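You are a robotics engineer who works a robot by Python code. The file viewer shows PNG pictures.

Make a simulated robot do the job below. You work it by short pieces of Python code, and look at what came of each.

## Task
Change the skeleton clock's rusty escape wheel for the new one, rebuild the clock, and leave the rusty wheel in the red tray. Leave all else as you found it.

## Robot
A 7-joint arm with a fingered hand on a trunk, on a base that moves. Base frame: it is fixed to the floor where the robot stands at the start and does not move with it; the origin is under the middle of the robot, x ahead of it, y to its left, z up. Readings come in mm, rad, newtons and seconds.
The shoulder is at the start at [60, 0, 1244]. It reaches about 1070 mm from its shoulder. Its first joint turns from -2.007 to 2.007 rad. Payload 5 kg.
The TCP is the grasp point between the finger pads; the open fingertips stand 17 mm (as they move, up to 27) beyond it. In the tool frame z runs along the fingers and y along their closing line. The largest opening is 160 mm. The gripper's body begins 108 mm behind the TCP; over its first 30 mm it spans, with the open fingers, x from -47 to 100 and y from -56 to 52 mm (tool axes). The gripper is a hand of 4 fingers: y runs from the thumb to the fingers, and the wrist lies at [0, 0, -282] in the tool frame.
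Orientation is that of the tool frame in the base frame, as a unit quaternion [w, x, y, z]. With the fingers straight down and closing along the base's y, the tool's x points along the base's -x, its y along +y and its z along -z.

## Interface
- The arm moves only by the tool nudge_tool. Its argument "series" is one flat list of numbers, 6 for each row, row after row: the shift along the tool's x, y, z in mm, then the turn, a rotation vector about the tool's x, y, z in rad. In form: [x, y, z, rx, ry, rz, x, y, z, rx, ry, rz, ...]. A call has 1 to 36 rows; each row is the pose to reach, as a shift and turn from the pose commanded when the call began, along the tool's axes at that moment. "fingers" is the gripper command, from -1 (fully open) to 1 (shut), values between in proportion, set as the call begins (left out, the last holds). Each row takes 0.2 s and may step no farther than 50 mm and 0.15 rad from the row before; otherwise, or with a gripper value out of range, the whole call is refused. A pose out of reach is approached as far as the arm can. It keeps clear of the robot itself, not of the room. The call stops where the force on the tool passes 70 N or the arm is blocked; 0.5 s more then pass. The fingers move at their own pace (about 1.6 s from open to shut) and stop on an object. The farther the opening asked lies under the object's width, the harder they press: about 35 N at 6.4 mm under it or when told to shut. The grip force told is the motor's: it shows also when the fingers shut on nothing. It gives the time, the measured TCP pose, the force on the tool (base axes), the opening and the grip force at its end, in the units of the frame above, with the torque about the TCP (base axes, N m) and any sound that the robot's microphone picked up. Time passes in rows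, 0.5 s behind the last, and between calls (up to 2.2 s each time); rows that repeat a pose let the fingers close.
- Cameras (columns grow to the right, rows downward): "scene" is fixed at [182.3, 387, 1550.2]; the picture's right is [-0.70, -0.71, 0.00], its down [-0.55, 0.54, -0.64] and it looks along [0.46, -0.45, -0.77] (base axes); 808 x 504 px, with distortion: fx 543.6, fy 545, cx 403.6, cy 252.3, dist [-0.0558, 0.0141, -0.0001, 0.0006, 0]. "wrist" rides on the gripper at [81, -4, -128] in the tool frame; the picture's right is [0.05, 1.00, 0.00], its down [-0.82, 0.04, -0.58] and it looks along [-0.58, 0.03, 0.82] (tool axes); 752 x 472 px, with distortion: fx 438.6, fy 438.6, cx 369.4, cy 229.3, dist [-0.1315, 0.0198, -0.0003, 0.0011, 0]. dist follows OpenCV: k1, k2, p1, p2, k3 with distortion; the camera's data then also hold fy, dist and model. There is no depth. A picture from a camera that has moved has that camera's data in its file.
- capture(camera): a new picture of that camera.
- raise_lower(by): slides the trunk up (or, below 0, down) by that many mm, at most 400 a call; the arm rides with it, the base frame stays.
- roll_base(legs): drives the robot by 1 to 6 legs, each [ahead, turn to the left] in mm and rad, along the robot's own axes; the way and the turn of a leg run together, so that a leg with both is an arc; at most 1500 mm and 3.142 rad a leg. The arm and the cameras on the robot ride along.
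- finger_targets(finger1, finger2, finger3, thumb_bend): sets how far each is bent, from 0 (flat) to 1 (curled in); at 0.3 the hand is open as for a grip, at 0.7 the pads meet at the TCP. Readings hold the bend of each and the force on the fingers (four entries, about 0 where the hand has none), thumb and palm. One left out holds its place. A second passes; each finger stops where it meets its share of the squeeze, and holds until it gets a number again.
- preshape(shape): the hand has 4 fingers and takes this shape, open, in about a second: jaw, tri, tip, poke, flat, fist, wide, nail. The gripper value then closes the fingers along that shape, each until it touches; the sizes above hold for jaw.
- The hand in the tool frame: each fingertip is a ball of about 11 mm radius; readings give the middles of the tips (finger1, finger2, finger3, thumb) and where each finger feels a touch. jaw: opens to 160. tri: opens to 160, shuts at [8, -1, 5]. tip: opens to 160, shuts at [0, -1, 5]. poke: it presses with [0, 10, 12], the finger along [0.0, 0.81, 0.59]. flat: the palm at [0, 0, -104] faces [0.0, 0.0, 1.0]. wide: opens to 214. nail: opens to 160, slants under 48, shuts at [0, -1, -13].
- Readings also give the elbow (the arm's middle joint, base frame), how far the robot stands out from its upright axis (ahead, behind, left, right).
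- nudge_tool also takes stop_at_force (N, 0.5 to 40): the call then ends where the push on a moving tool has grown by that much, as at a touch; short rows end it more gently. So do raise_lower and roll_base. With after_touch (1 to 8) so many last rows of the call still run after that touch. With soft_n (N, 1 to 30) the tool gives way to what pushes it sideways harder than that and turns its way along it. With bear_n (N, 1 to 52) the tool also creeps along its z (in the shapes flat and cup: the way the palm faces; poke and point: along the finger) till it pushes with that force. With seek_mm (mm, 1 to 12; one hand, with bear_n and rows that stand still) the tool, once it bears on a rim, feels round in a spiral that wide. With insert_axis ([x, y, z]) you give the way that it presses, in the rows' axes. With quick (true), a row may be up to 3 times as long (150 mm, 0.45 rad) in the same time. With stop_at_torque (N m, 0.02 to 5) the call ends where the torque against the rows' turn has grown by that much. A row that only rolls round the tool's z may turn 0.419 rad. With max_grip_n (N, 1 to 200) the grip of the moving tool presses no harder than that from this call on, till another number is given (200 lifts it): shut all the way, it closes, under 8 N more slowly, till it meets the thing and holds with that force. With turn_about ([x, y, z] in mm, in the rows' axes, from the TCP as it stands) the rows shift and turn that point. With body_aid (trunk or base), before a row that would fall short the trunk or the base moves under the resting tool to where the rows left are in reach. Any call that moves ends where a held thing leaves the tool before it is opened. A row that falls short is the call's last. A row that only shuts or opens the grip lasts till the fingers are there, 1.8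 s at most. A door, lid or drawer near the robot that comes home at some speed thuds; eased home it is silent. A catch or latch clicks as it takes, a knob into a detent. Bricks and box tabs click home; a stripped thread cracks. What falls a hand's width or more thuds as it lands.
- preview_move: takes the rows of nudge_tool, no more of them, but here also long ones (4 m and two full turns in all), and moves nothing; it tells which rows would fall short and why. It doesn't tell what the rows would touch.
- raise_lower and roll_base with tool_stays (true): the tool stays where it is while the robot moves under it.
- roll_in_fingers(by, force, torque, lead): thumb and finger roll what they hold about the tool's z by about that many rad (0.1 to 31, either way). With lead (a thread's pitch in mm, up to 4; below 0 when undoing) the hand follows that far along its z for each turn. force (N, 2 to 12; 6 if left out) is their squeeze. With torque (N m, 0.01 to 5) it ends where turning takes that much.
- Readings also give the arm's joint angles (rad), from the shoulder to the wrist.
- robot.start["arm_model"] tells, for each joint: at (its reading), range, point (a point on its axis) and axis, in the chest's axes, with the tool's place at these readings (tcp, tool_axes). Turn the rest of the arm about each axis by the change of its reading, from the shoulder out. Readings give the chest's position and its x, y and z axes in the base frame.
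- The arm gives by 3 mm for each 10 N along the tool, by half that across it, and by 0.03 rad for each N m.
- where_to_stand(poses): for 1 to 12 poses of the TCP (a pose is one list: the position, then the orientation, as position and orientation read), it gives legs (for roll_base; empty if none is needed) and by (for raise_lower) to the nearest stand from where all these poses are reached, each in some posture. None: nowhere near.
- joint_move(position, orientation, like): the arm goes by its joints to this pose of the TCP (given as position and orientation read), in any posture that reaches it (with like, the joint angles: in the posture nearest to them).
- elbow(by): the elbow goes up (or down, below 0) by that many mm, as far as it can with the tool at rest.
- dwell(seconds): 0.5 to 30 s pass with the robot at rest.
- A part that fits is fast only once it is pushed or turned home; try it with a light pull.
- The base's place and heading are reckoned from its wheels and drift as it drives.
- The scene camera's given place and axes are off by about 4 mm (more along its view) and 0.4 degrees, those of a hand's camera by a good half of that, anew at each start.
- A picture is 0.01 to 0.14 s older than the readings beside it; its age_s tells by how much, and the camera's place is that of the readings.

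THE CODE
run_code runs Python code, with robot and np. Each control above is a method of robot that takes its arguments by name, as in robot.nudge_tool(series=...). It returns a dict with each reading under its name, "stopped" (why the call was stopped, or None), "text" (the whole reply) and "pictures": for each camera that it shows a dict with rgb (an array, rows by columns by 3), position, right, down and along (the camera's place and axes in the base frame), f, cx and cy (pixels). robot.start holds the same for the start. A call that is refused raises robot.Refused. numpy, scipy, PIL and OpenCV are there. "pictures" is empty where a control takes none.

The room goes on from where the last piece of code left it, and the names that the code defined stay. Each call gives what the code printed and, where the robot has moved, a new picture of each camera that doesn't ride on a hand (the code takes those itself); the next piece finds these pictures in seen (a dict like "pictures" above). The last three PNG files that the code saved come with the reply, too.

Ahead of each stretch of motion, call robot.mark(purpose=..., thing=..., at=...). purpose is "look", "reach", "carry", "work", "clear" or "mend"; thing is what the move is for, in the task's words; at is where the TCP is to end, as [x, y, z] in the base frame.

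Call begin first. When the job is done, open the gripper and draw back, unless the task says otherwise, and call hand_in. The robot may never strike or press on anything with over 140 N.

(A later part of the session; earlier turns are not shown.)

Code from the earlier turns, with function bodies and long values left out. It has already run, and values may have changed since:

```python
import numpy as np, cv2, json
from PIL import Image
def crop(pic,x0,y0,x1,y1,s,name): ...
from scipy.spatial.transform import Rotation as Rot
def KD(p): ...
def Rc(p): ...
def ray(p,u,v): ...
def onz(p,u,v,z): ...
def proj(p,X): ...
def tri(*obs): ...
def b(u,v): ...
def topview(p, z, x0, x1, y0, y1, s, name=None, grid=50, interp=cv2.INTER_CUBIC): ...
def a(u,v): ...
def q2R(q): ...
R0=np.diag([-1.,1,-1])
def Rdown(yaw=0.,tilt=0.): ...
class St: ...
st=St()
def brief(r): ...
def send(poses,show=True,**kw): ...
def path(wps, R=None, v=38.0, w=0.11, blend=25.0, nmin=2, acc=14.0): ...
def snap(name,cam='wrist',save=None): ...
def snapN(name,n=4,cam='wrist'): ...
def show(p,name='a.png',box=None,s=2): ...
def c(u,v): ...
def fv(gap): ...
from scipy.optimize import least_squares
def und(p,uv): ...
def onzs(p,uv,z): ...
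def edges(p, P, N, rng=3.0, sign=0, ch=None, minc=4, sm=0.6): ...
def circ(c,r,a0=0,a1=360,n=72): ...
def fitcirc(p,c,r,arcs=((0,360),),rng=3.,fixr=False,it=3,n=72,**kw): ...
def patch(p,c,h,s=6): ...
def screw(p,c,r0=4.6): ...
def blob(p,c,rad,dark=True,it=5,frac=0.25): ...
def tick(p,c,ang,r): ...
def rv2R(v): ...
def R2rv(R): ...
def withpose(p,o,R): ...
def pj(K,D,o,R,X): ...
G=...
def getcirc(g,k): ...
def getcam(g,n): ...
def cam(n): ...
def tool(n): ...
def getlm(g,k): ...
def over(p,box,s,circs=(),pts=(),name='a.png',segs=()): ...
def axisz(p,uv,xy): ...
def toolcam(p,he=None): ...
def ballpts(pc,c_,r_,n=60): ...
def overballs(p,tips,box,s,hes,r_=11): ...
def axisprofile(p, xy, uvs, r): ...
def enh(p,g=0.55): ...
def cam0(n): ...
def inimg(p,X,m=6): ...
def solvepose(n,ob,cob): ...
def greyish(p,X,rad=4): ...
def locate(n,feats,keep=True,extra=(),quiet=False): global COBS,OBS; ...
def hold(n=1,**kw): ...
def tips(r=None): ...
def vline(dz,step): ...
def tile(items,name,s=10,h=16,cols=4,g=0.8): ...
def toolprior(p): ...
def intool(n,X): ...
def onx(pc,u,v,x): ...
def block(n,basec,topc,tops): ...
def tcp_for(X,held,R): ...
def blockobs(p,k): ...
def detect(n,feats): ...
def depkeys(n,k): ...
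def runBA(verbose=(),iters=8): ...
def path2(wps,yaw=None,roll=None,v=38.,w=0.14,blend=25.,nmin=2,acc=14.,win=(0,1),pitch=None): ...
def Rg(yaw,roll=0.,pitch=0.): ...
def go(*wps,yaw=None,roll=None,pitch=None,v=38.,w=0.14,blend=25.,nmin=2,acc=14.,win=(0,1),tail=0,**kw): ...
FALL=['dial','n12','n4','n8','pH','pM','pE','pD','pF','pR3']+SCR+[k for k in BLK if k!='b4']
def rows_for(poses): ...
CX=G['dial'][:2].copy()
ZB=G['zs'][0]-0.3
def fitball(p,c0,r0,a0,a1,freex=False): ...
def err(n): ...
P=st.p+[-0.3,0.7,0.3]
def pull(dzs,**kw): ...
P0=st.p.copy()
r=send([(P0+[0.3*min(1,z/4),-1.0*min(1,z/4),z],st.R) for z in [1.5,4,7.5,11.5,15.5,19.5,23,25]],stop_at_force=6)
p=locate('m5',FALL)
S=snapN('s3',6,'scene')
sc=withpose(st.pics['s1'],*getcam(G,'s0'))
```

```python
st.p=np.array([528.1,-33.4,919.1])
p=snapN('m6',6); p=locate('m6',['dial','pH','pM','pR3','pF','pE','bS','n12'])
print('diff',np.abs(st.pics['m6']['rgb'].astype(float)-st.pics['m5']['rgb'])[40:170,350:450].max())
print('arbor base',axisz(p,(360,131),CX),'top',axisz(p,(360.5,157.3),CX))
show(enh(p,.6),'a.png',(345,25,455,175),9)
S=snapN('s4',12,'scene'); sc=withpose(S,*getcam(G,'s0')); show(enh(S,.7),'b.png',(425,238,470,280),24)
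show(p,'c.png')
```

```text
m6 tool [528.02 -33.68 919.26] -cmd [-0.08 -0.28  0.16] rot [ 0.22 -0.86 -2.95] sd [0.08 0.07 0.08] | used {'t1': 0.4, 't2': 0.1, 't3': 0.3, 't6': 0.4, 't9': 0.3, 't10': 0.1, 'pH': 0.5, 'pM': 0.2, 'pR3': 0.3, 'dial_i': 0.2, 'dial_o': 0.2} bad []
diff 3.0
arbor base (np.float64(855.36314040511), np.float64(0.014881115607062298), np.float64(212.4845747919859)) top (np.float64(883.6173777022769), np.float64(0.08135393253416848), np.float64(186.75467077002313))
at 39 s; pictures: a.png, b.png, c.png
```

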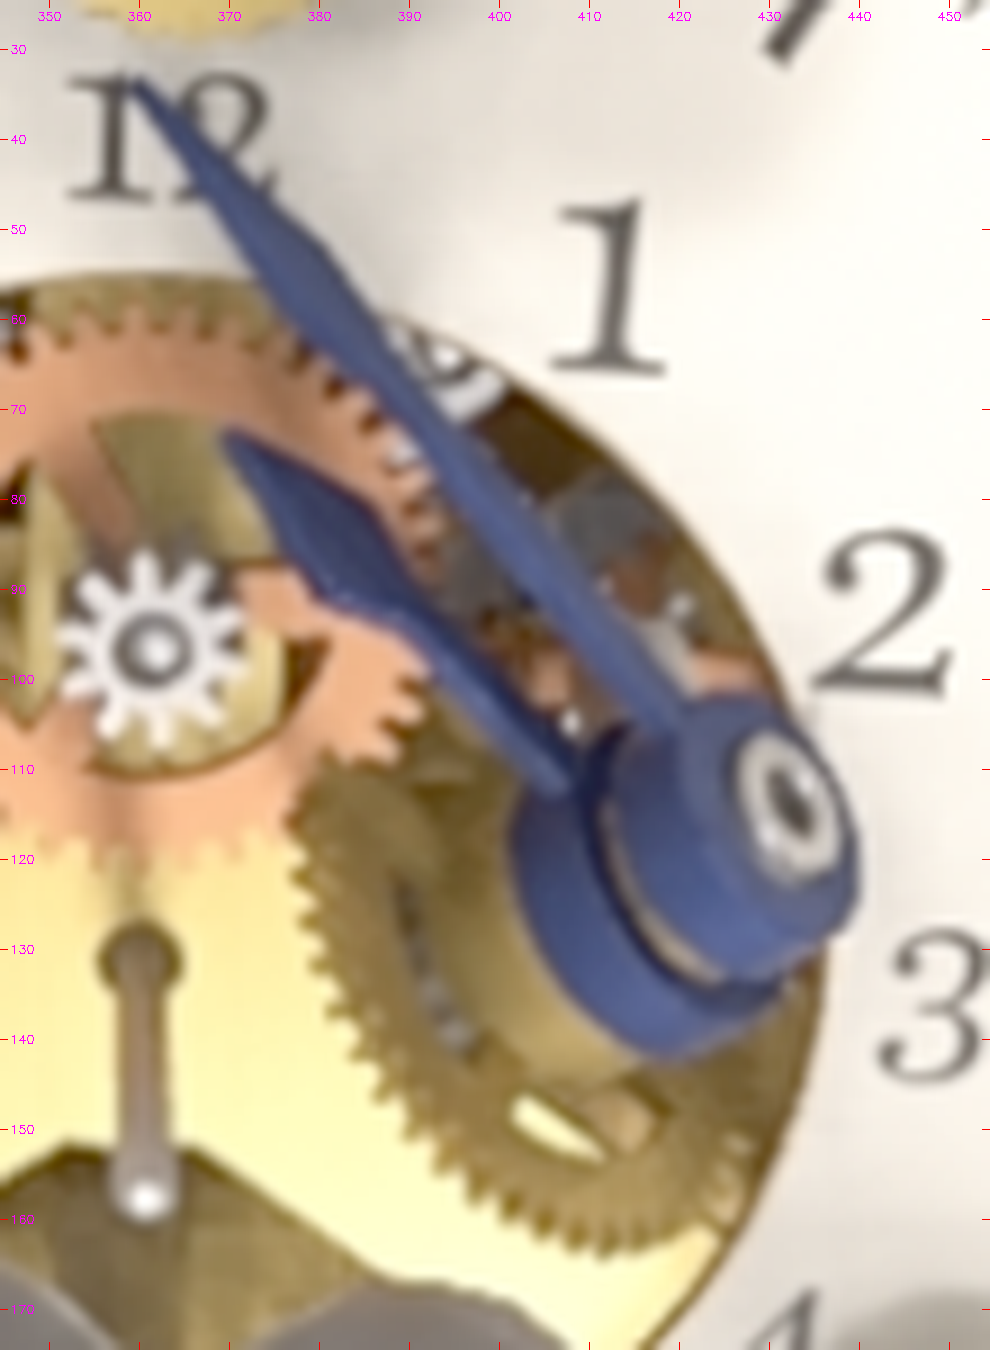

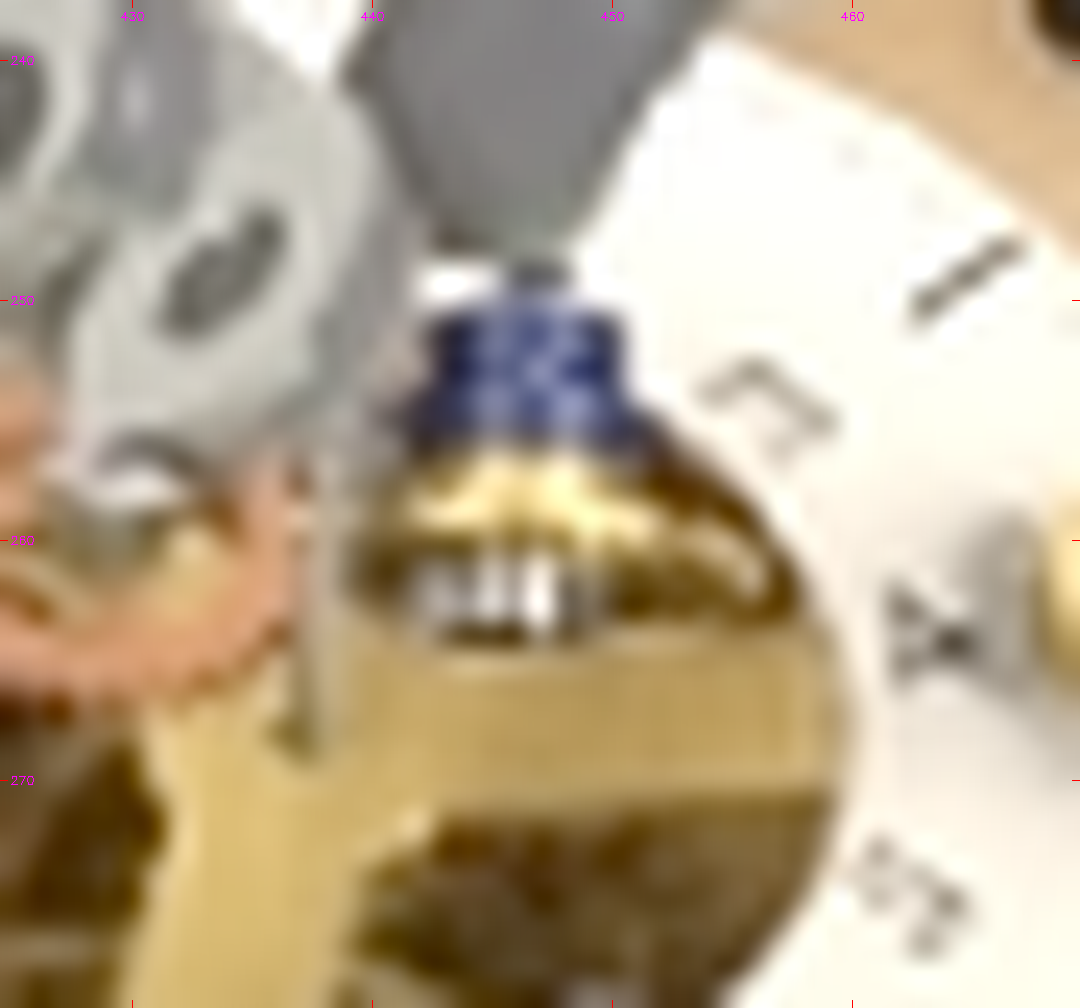

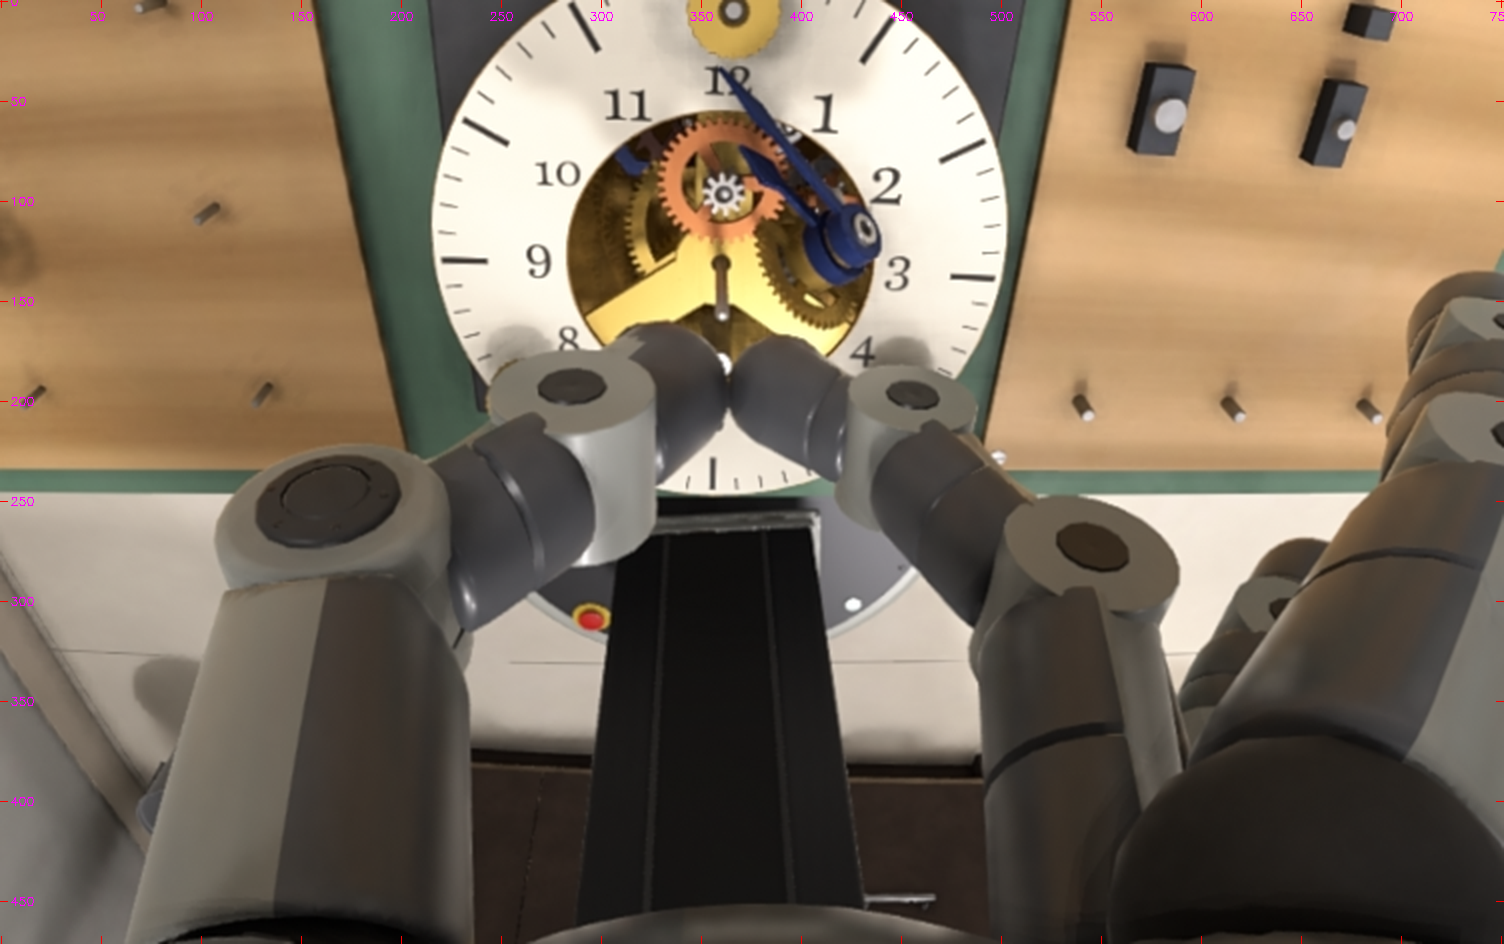

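```python
p=cam('m6')
print(tri((p,432.3,113.8),(sc,446.8,248.6)))
# seated dimensions from the two opposite views
print('min tip',tri((cam('m2'),366.8,67.5),(cam('c3'),358.3,249.5)),'hour tip seated',)
q=cam('m1'); c_,r_,E,qq=fitcirc(q,[*CX,862],15.8,arcs=((30,150),(210,330)),rng=3,sign=-1); print(c_,r_,qq)
q=cam('c3'); c2_,r_,E,qq=fitcirc(q,[*CX,862],15.8,arcs=((30,130),(230,330)),rng=3,sign=-1); print(c2_,r_,qq)
def stackmodel(o,R,dh=0):
    def C(z,r,n=40): a=np.linspace(0,2*np.pi,n,endpoint=False); return o+(np.c_[r*np.cos(a),r*np.sin(a),np.full(n,z)])@R.T
    L=lambda A,B:o+np.linspace(A,B,25)@R.T
    return [C(0,5.8),C(6.5,16.3,80),C(13.1,8.3),C(18.1,8.3),C(23.6,6.7),C(24.8,3.6,20),L([6.7,0,23.3],[44,0,23.3]),L([8.3*np.cos(dh),8.3*np.sin(dh),17.8],[29*np.cos(dh),29*np.sin(dh),17.8])]
def overpts(p,box,s,sets,name=None):
    I=show(p,None,box,s); cols=[(0,255,0),(255,0,0),(0,255,255),(255,0,255),(255,255,255),(255,128,0),(255,255,0),(0,128,255)]
    for i,S_ in enumerate(sets):
        for u,v in ((np.atleast_2d(proj(p,S_))+.5-np.array(box[:2]))*s-.5).round().astype(int): cv2.circle(I,(int(u),int(v)),1,cols[i%8],-1)
    if name: Image.fromarray(I).save(name)
    return I
rim=[(376.5,116),(377.5,122),(379,129.5),(383.5,141),(389.5,151),(397,158.5),(405,162.7),(413,164),(420,162.5)]
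hub=[(400.8,117),(401.5,123),(404.5,131),(410,138.5),(418,142.3)]
def f(x):
    o=x[:3]; R=rv2R(x[3:6]); dh=x[6]; P=lambda v:o+R@np.array(v); res=[]
    res+=list(proj(p,P([0,0,24.8]))-[432.3,113.8])+list((proj(p,P([44,0,23.3]))-[359.3,33.3])*.7)+list((proj(p,P([x[7]*np.cos(dh),x[7]*np.sin(dh),17.8]))-[369.3,72.3])*.5)+[(x[7]-29)*.3]
    res+=list((proj(sc,P([0,0,24.8]))-[446.8,248.6])*1.5)+list(proj(sc,P([0,0,0]))-[445.5,264.2])
    for pts,z,r_ in ((rim,6.0,16.3),(hub,13.1,8.3)):
        a=np.linspace(0,2*np.pi,720); U=proj(p,o+np.c_[r_*np.cos(a),r_*np.sin(a),np.full(720,z)]@R.T)
        res+=[np.linalg.norm(U-u,axis=1).min()*.7 for u in np.array(pts)]
    return np.array(res)
so=least_squares(f,[524,-50,853,0.5,0.4,0.4,0,29],diff_step=1e-4,x_scale=[1,1,1,.03,.03,.03,.03,1]); x=so.x; print(x,np.round(so.fun,1))
so_o,so_R=x[:3],rv2R(x[3:6]); print('axis',so_R[:,2],'tilt',np.degrees(np.arccos(so_R[2,2])),'pointer',so_R[:,0])
M=stackmodel(so_o,so_R,x[6]); overpts(enh(p,.6),(345,25,455,175),9,M,'a.png'); overpts(enh(sc,.7),(425,238,470,280),24,M,'b.png');
```

```text
(array([539.88, -65.57, 867.23]), [0.62, 0.62])
min tip (array([574.85, -37.04, 877.78]), [0.09, 0.09]) hour tip seated
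[528.62 -32.69 862.  ] 15.262662453814826 (29, 31, 0.076)
[528.94 -33.48 862.  ] 16.01459107603447 (23, 29, 0.16)
[525.26 -49.21 856.53   0.99   0.51   0.54   0.17  31.6 ] [-0.1 -0.6  2.1  2.2  0.2  0.1  0.8 -1.5 -0.3  0.3 -0.8  0.1  0.7  0.8  0.6  0.1  0.4  0.2  0.1  0.1  0.4  0.3  0.   0.6  0.5]
axis [ 0.63 -0.63  0.46] tilt 62.75078231083197 pointer [ 0.76  0.64 -0.16]
at 39 s; pictures: a.png, b.png
```

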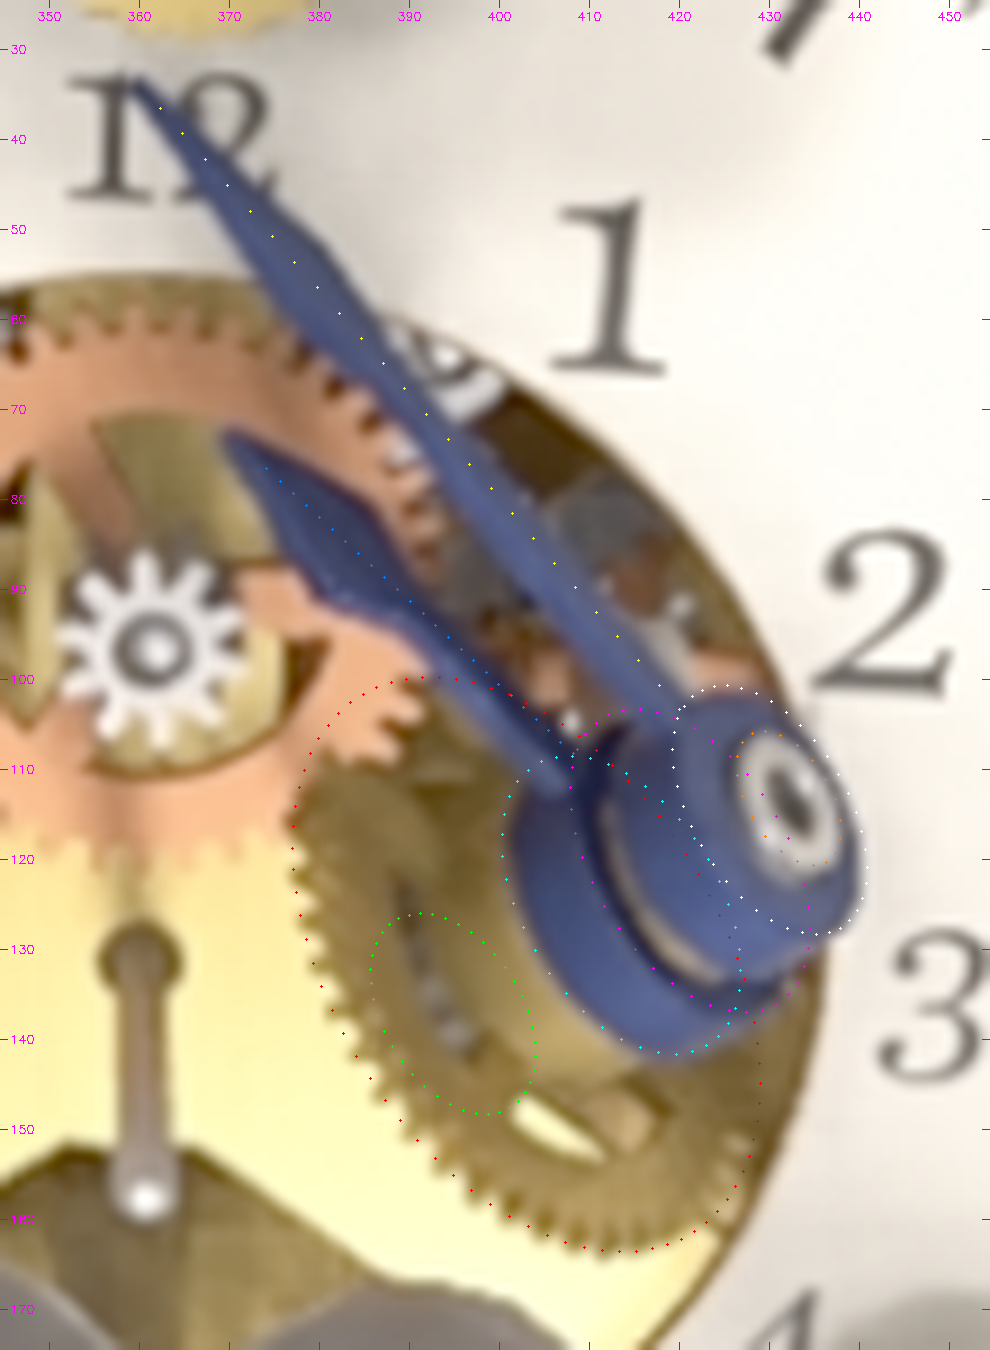

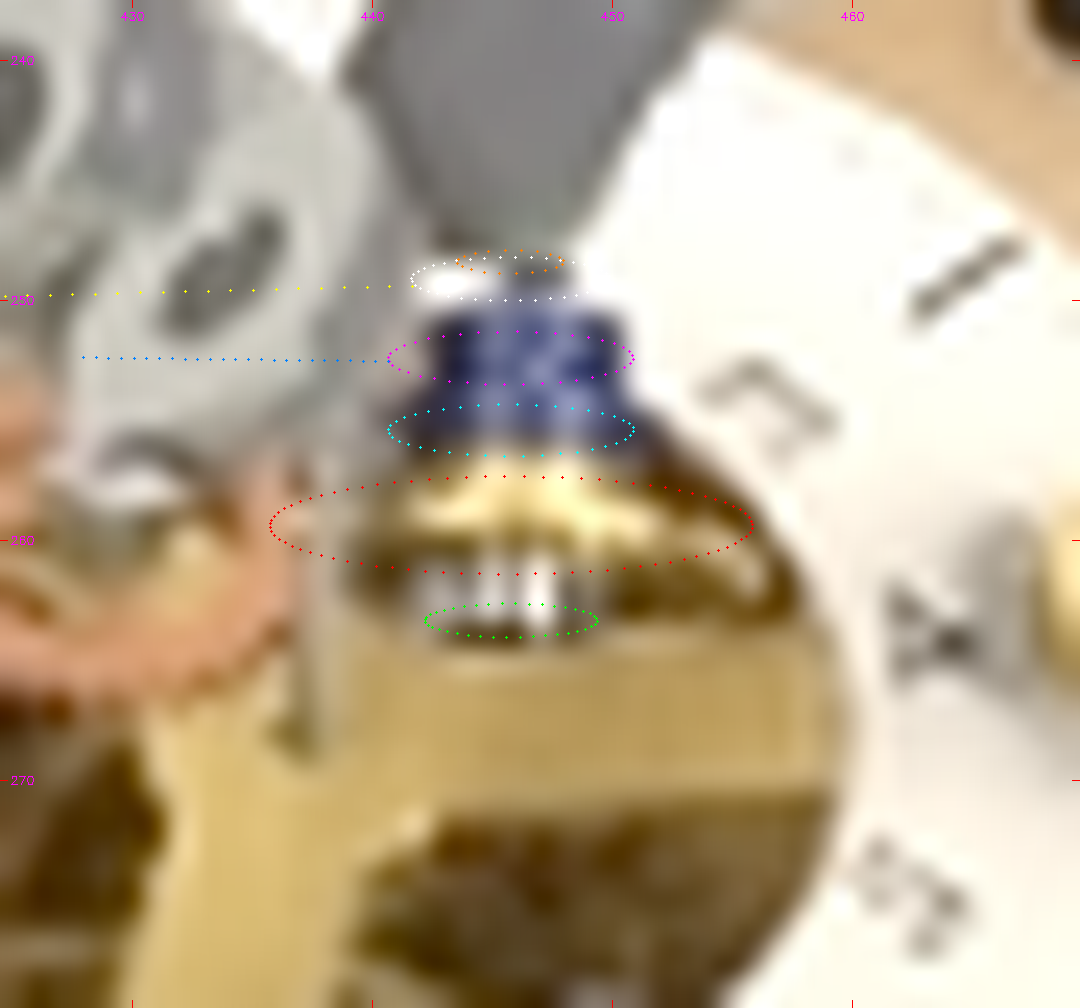

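```python
p=cam('m6')
print('third hub',tri((cam('m1'),419,120.5),(cam('c3'),305.8,152.2),(cam('m2'),425.7,143)))
print('barrel hub',tri((cam('m1'),357.5,192.5),(cam('c3'),367,71.5)))
print('fourth hub',tri((cam('m1'),395.5,71.5),(cam('c3'),332.5,193)))
CY=G['dial'][3]; ux=np.array([np.cos(CY),np.sin(CY),0]); uy=np.array([-ux[1],ux[0],0])
for z in [857,858,859,860]:
    a_=fitcirc(cam('m4'),np.r_[CX+19*ux[:2],z],10.3,arcs=((40,100),(280,330)),rng=3,sign=1,ch=(1,-1,0),n=120)
    b_=fitcirc(cam('c3'),np.r_[CX+19*ux[:2],z],10.3,arcs=((25,85),(275,335)),rng=3,sign=1,ch=(1,-1,0),n=120)
    print(z,a_[0],a_[1],a_[3],b_[0],b_[1],b_[3])
print('mw pinion top',[onz(p,361.5,96.7,z) for z in (861,862,863,864)])
print('hour tip',[ (z,np.linalg.norm(onz(cam('m1'),363.7,80,z)[:2]-CX)) for z in (872,)], 'spade',tri((cam('m2'),352.5,126),(cam('c4'),369.3,229.5)),tri((cam('m2'),374.5,127),(cam('c4'),351.7,229)))
q=cam('m1')
cs=[((*CX,862.3),15.4),((*(CX+19*ux[:2]),858.5),14.5),((*CX,873.5),8.3),((*CX,868.5),8.3),((*CX,879),6.7),((*CX,874),6.7)]
A=over(enh(q,.7),(315,55,410,190),7.5,cs,name=None); B=over(enh(cam('c3'),.7),(315,100,410,235),7.5,cs,name=None); Image.fromarray(np.hstack([A,B])).save('a.png')
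```

```text
third hub (array([535.83, -60.27, 851.54]), [0.09, 0.22, 0.14])
barrel hub (array([498.81, -29.8 , 851.71]), [0.0, 0.0])
fourth hub (array([558.91, -49.6 , 851.49]), [0.12, 0.12])
857 [548.23 -34.58 857.  ] 9.615636538022926 (36, 36, 0.088) [548.59 -34.55 857.  ] 9.394417029232923 (37, 37, 0.151)
858 [548.58 -34.58 858.  ] 9.561465449042965 (36, 36, 0.087) [548.07 -34.51 858.  ] 9.33191849940249 (37, 37, 0.15)
859 [548.93 -34.57 859.  ] 9.507282302634485 (36, 36, 0.087) [547.45 -34.47 859.  ] 9.304959556341844 (36, 37, 0.142)
860 [549.28 -34.57 860.  ] 9.45311139586431 (36, 36, 0.086) [547.   -34.41 860.  ] 9.215776786341225 (37, 37, 0.151)
mw pinion top [array([547.41, -34.28, 861.  ]), array([547.75, -34.29, 862.  ]), array([548.08, -34.29, 863.  ]), array([548.42, -34.3 , 864.  ])]
hour tip [(872, np.float64(33.16581196952542))] spade (array([553.22, -31.26, 872.15]), [0.01, 0.01]) (array([552.52, -38.73, 872.38]), [0.18, 0.18])
at 39 s; pictures: a.png
```

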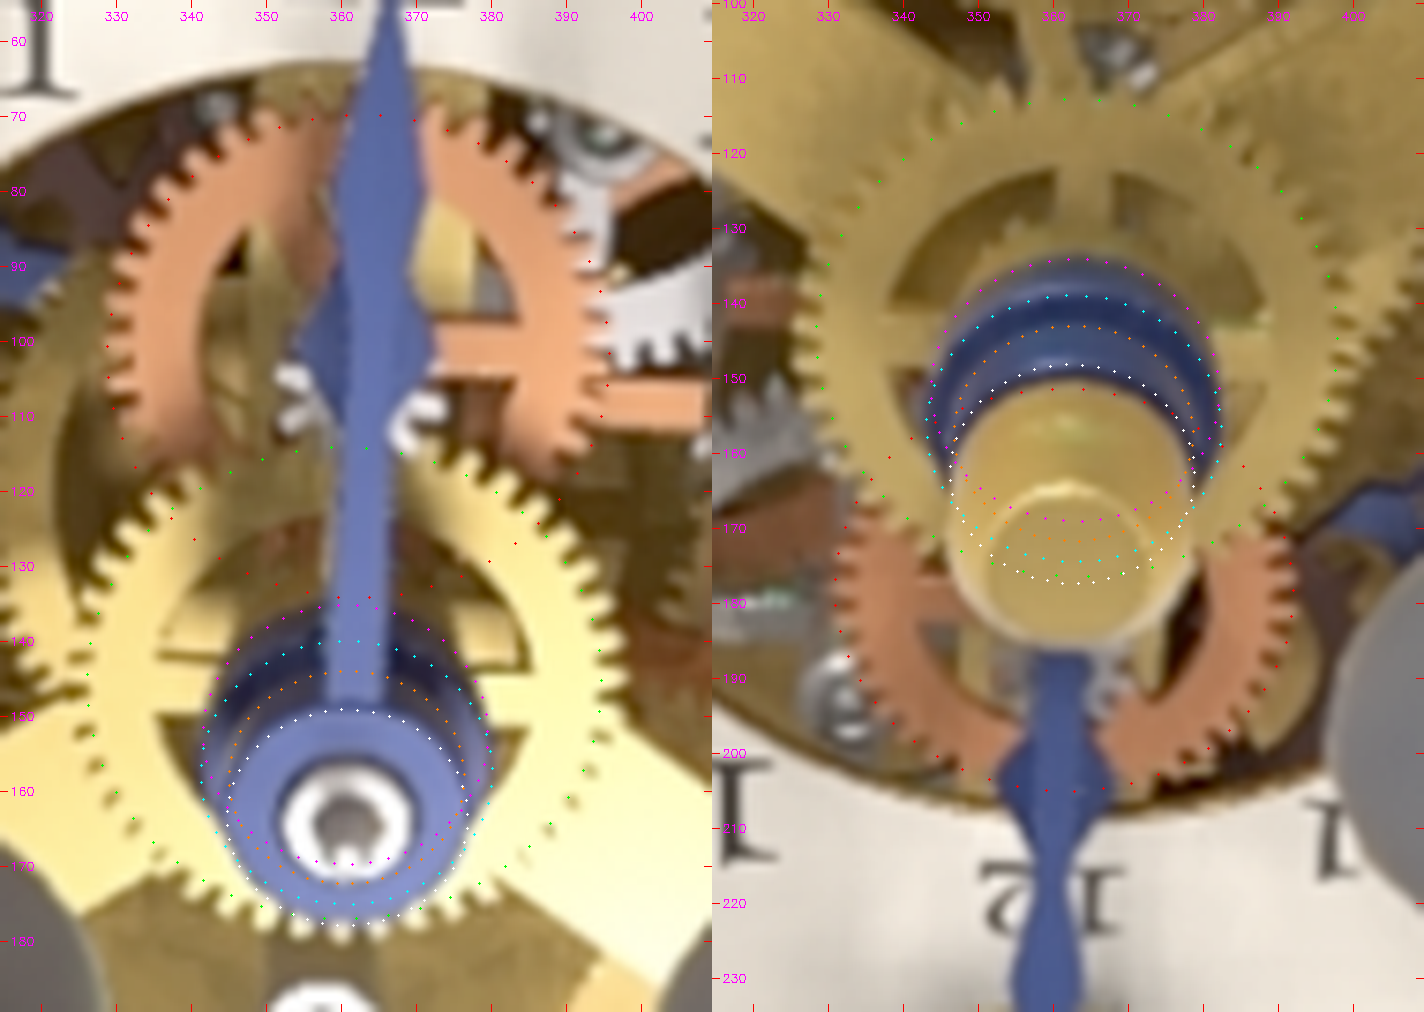

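```python
def stackmodel(o,R,dh=0):
    def C(z,r,n=40): a=np.linspace(0,2*np.pi,n,endpoint=False); return o+(np.c_[r*np.cos(a),r*np.sin(a),np.full(n,z)])@R.T
    L=lambda A,B:o+np.linspace(A,B,25)@R.T
    return [C(0,5.8),C(4.6,15.8,80),C(12.8,8.3),C(17.6,8.3),C(23.4,6.6),C(24.6,3.6,20),L([6.7,0,22.4],[46.3,0,22.4]),L([8.3*np.cos(dh),8.3*np.sin(dh),16.8],[32*np.cos(dh),32*np.sin(dh),16.8])]
top=[(426,101.8),(432,104.5),(437.5,112),(440,120),(439.3,125)]
def f(x):
    o=x[:3]; R=rv2R(x[3:6]); dh=x[6]; P=lambda v:o+R@np.array(v); res=[]
    res+=list(proj(p,P([0,0,x[8]]))-[432.3,113.8])+list((proj(p,P([46.3,0,22.4]))-[359.3,33.3]))+list((proj(p,P([x[7]*np.cos(dh),x[7]*np.sin(dh),16.8]))-[369.3,72.3])*.7)+[(x[7]-32)*.5,(x[8]-24.8)*1.]
    res+=list((proj(sc,P([0,0,x[8]]))-[446.8,248.6])*1.5)+list((proj(sc,P([0,0,23.4]))-[446.5,250.4])*1.5)+list(proj(sc,P([0,0,0]))-[445.5,264.2])
    for pts,z,r_ in ((rim,4.3,15.8),(hub,12.8,8.3),(top,23.4,6.6)):
        a=np.linspace(0,2*np.pi,1440); U=proj(p,o+np.c_[r_*np.cos(a),r_*np.sin(a),np.full(1440,z)]@R.T)
        res+=[np.linalg.norm(U-u,axis=1).min()*.7 for u in np.array(pts)]
    return np.array(res)
so=least_squares(f,list(x[:8])+[25],diff_step=1e-4,x_scale=[1,1,1,.03,.03,.03,.03,1,1]); x=so.x; print(x,np.round(so.fun,1))
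so_o,so_R,so_dh=x[:3].copy(),rv2R(x[3:6]),x[6]; print('axis',so_R[:,2],'tilt',np.degrees(np.arccos(so_R[2,2])),'pointer',so_R[:,0],'n',so_R[:,1])
M=stackmodel(so_o,so_R,x[6]); overpts(enh(p,.6),(345,25,455,175),9,M,'a.png'); overpts(enh(sc,.7),(425,238,470,280),24,M,'b.png')
print('min tip',M[6][-1],'hour tip',M[7][-1],'rim low',M[1][M[1][:,2].argmin()],'hub centre',so_o+so_R[:,2]*18)
MW=np.array([548.3,-34.6]); d=np.linalg.norm(M[1][:,:2]-MW,axis=1); print(np.c_[M[1],d][d<16.5])
```

```text
[524.37 -49.15 855.86   1.06   0.52   0.52   0.16  32.32  24.52] [ 0.5 -0.5  0.4  0.5  0.   0.   0.2 -0.3 -0.6  1.2 -0.2 -0.5  0.7 -0.3  0.1  1.   1.1  1.   0.4  0.2  0.4  0.4  0.6  0.1  0.2  0.6  0.9  0.4  0.2  0.1  0.2
  0.5  0.7]
axis [ 0.63 -0.67  0.4 ] tilt 66.61512034298423 pointer [ 0.76  0.63 -0.15] n [-0.15  0.4   0.91]
min tip [573.77 -34.94 857.77] hour tip [558.25 -38.42 862.46] rim low [531.49 -56.87 843.19] hub centre [535.72 -61.16 863.01]
[[539.31 -42.27 855.31  11.82]
 [539.09 -41.81 856.44  11.69]
 [538.8  -41.41 857.57  11.69]
 [538.43 -41.08 858.71  11.81]
 [537.99 -40.82 859.84  12.04]
 [537.49 -40.62 860.96  12.37]
 [536.93 -40.5  862.06  12.81]
 [536.31 -40.45 863.13  13.35]
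 [535.63 -40.48 864.17  13.97]
 [534.9  -40.58 865.17  14.68]
 [534.12 -40.74 866.12  15.46]
 [533.3  -40.98 867.02  16.3 ]
 [538.77 -47.02 848.18  15.65]
 [539.07 -46.21 849.07  14.83]
 [539.3  -45.43 850.01  14.08]
 [539.45 -44.7  851.    13.43]
 [539.53 -44.01 852.03  12.86]
 [539.53 -43.37 853.1   12.4 ]
 [539.46 -42.79 854.19  12.05]]
at 39 s; pictures: a.png, b.png
```

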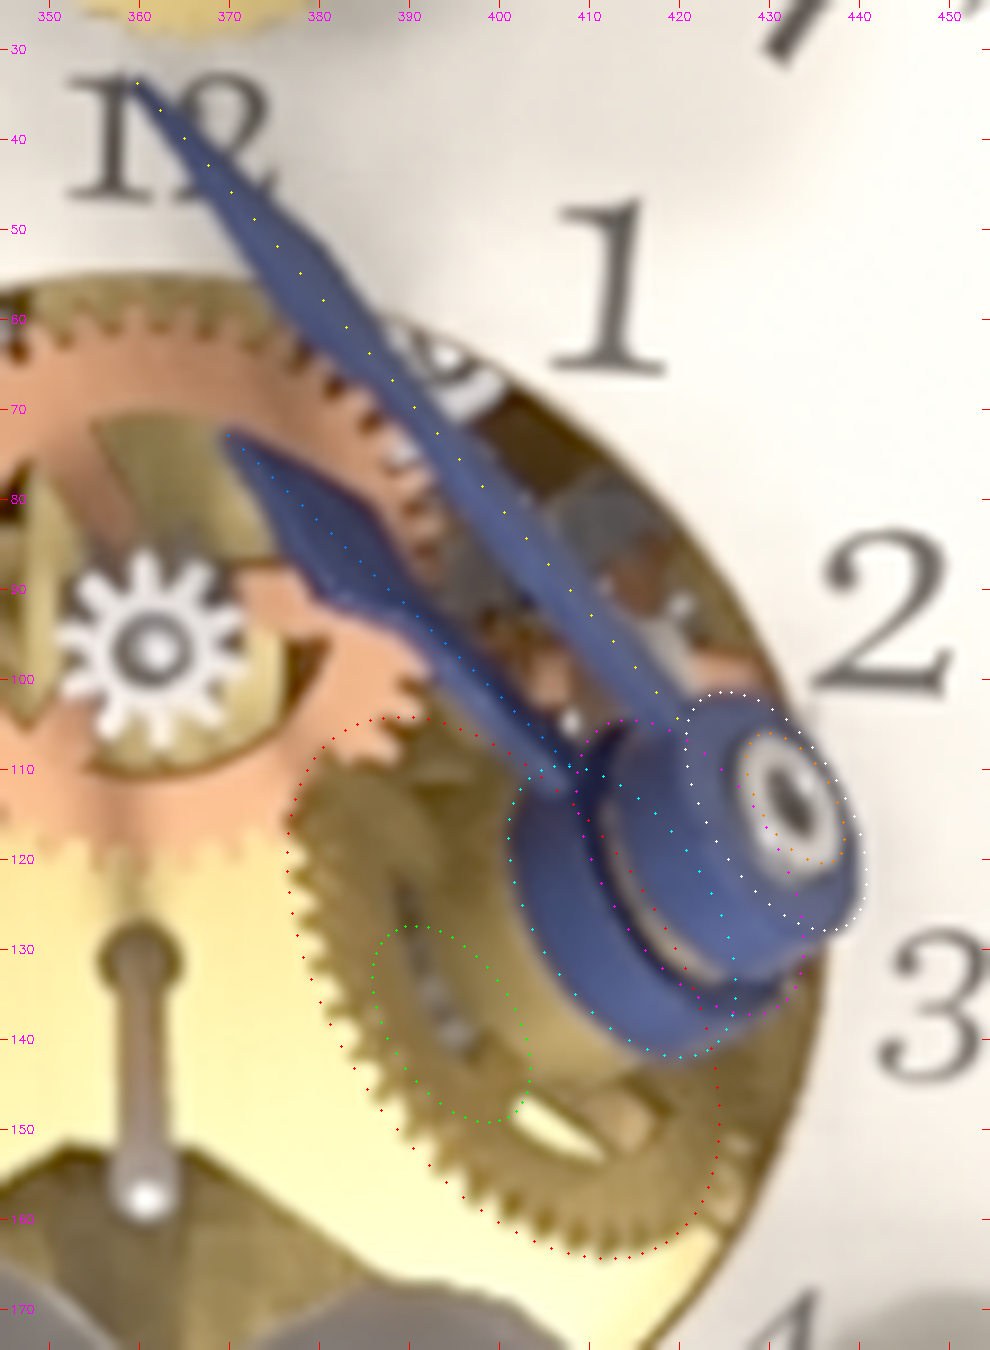

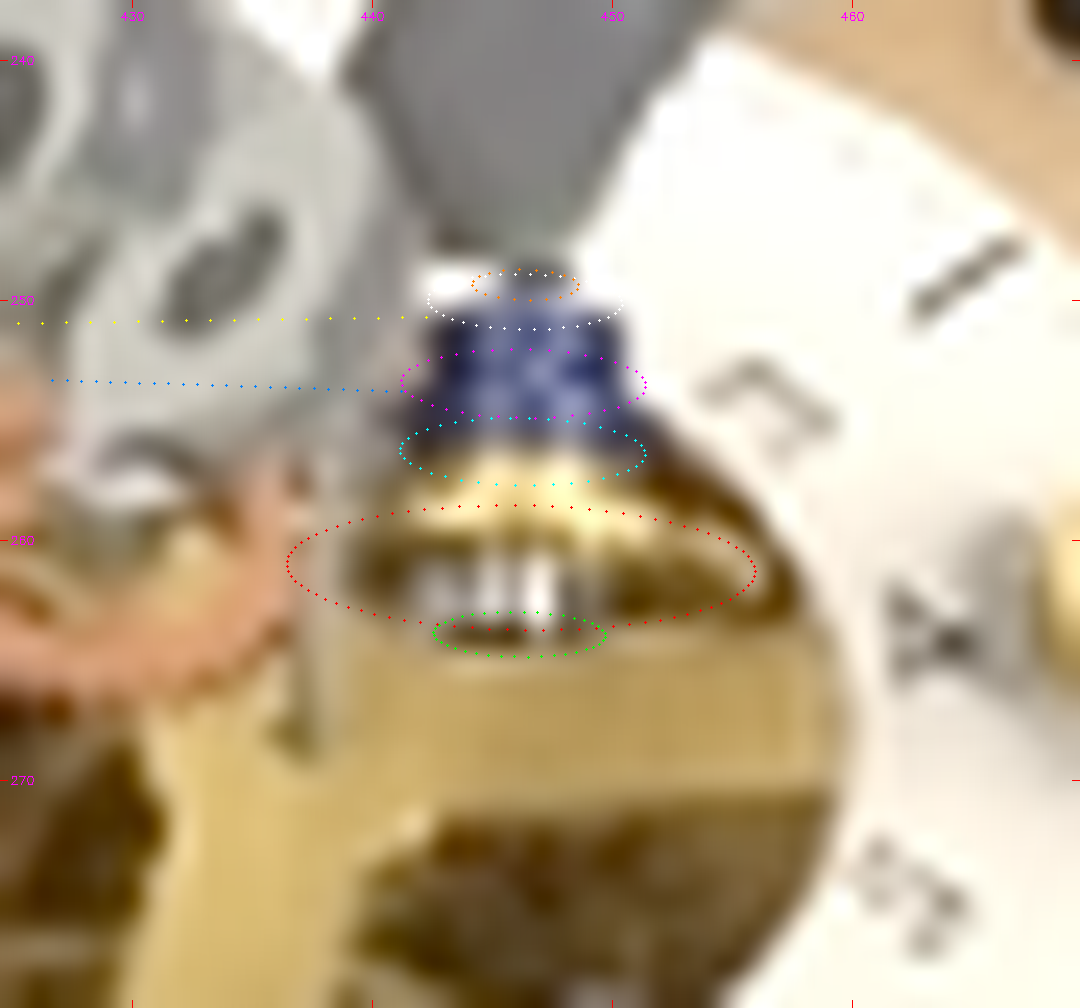

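```python
FB=np.array([0,0,6.1]); TB=np.array([0,0,4.2]); RF,RT=10.3,12.5
def wedge(o,R,dh,zf=870.3,zl=16.6,zt=17.4,phin=46,pitch=33,give=0.6):
    a_=R[:,2]; loc=lambda r,ph,z:o+R@np.array([r*np.cos(ph),r*np.sin(ph),z])
    rf=8.3+RF-give; phs=np.radians(np.linspace(110,200,901)); ph=phs[np.argmin([abs(loc(rf,q,zl)[2]-zf) for q in phs])]
    F=loc(rf,ph,zl); pn=dh+np.radians(phin); T=loc(8.3+RT-give,pn,zt)
    d=F-T; L=np.linalg.norm(d); d/=L
    dn=np.array([0,0,-1.]); dn=dn-d*(dn@d); dn/=np.linalg.norm(dn)
    side=np.cross(d,dn); sg=1 if side@a_>0 else -1
    z0=np.cos(np.radians(pitch))*dn-np.sin(np.radians(pitch))*side*sg
    al=np.arcsin(1.9/L); y=np.cos(al)*d-np.sin(al)*z0; z=np.sin(al)*d+np.cos(al)*z0; Rt=np.c_[np.cross(y,z),y,z]
    W=np.sqrt(L*L-1.9**2); gap=W-RF-RT; Ft=np.array([0,-0.9+gap/2+RF,6.1])
    print('far',F,'near',T,'friction angle',(180-np.degrees(ph-pn))/2,'gap',gap)
    return F-Rt@Ft,Rt
Pw,Rw=wedge(so_o,so_R,so_dh); print(Pw,Rw)
def ypr(R): return Rot.from_matrix(R@R0.T).as_euler('ZXY',degrees=True)
print(ypr(Rw))
for nm,v in {'spare1':[30,113,-5],'spare3':[-30,113,-5],'fdist+':[11,33,-12],'fdist-':[-11,33,-12],'cam':[100,-4,-128],'wrist':[0,0,-282]}.items(): print(nm,Pw+Rw@np.array(v,float))
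y_,r_,p_=ypr(Rw); y_=y_-360 if y_>0 else y_
hov=Pw+[0,0,24]
pp=path2([hov+[0,0,8],hov],y_,r_,pitch=p_)[0]; print(len(pp),robot.preview_move(series=rows_for(pp+[(Pw,Rw)]))['text'])
```

```text
far [520.99 -68.64 870.3 ] near [541.62 -46.92 876.07] friction angle 37.10540262201521 gap 7.645693177261542
[531.67 -61.55 877.21] [[ 0.68 -0.66 -0.33]
 [-0.5  -0.74  0.44]
 [-0.53 -0.14 -0.83]]
[138.43  -7.91 -32.68]
spare1 [ 479.42 -162.6   849.78]
spare3 [ 438.67 -132.43  881.87]
fdist+ [521.38 -96.88 876.79]
fdist- [506.44 -85.81 888.55]
cam [ 644.08 -165.83  930.99]
wrist [ 623.92 -187.01 1112.31]
8 every row is in reach
fingertips at the last pose, as now bent (base frame): [[475.0, -175.0, 857.0], [523.0, -65.0, 871.0], [435.0, -140.0, 886.0], [538.0, -50.0, 875.0]]
at 39 s; pictures: scene
```

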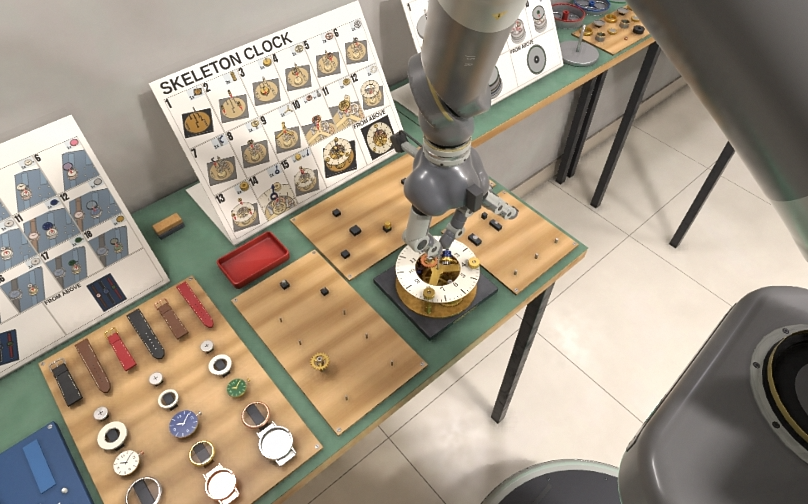

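```python
robot.mark(purpose='mend',thing="the slipped stack of hands, hour wheel and cannon pinion",at=list(Pw))
hov=Pw+[0,0,22]
r=go(hov+[0,0,14],hov,yaw=y_,roll=r_,pitch=p_,fingers=fv(18),w=0.12,blend=10,tail=1,max_grip_n=4); print(r['joint angles'],tips())
p=snapN('r1',6); p=locate('r1',['dial','n8','n12','pE','pF','pD','b8','bC','b12','sLFR','sBFL','sLBR']); show(p,'a.png')
u,v=proj(p,so_o+so_R[:,2]*12).astype(int)
overpts(enh(p,.6),(u-60,v-60,u+130,v+55),7,stackmodel(so_o,so_R,so_dh),'b.png');
```

```text
t 41.1 stop None | pos [531.2, -61.2, 900.1] cmd [531.67 -61.55 899.21] d [-0.47  0.35  0.89] drot [ 3. -1. -1.] | F [0.0, 0.5, 0.7] T [-0.01, -0.04, -0.01] gap 18.1 gf 0.0 ff [0.0, 0.0, 0.0, 0.1, 0.0, 0.0]
    joints allow a turn about the tool's z of: [3.142, -4.887]
[-0.101, 1.061, -0.595, 1.59, 0.374, 1.592, 0.897] ([-0.3, 19.3, 6.4], [0.3, -22.0, 4.4])
r1 tool [531.88 -62.31 900.37] -cmd [ 0.21 -0.76  1.16] rot [-1.75 -1.24  0.55] sd [0.06 0.06 0.07] | used {'t1': 0.1, 't2': 0.3, 't3': 0.3, 't7': 0.2, 't9': 0.2, 't10': 0.4, 't11': 0.1, 'n12': 1.0, 'dial_i': 0.4, 'dial_o': 0.3} bad ['t5', 'n8']
at 41 s; pictures: scene, a.png, b.png
```

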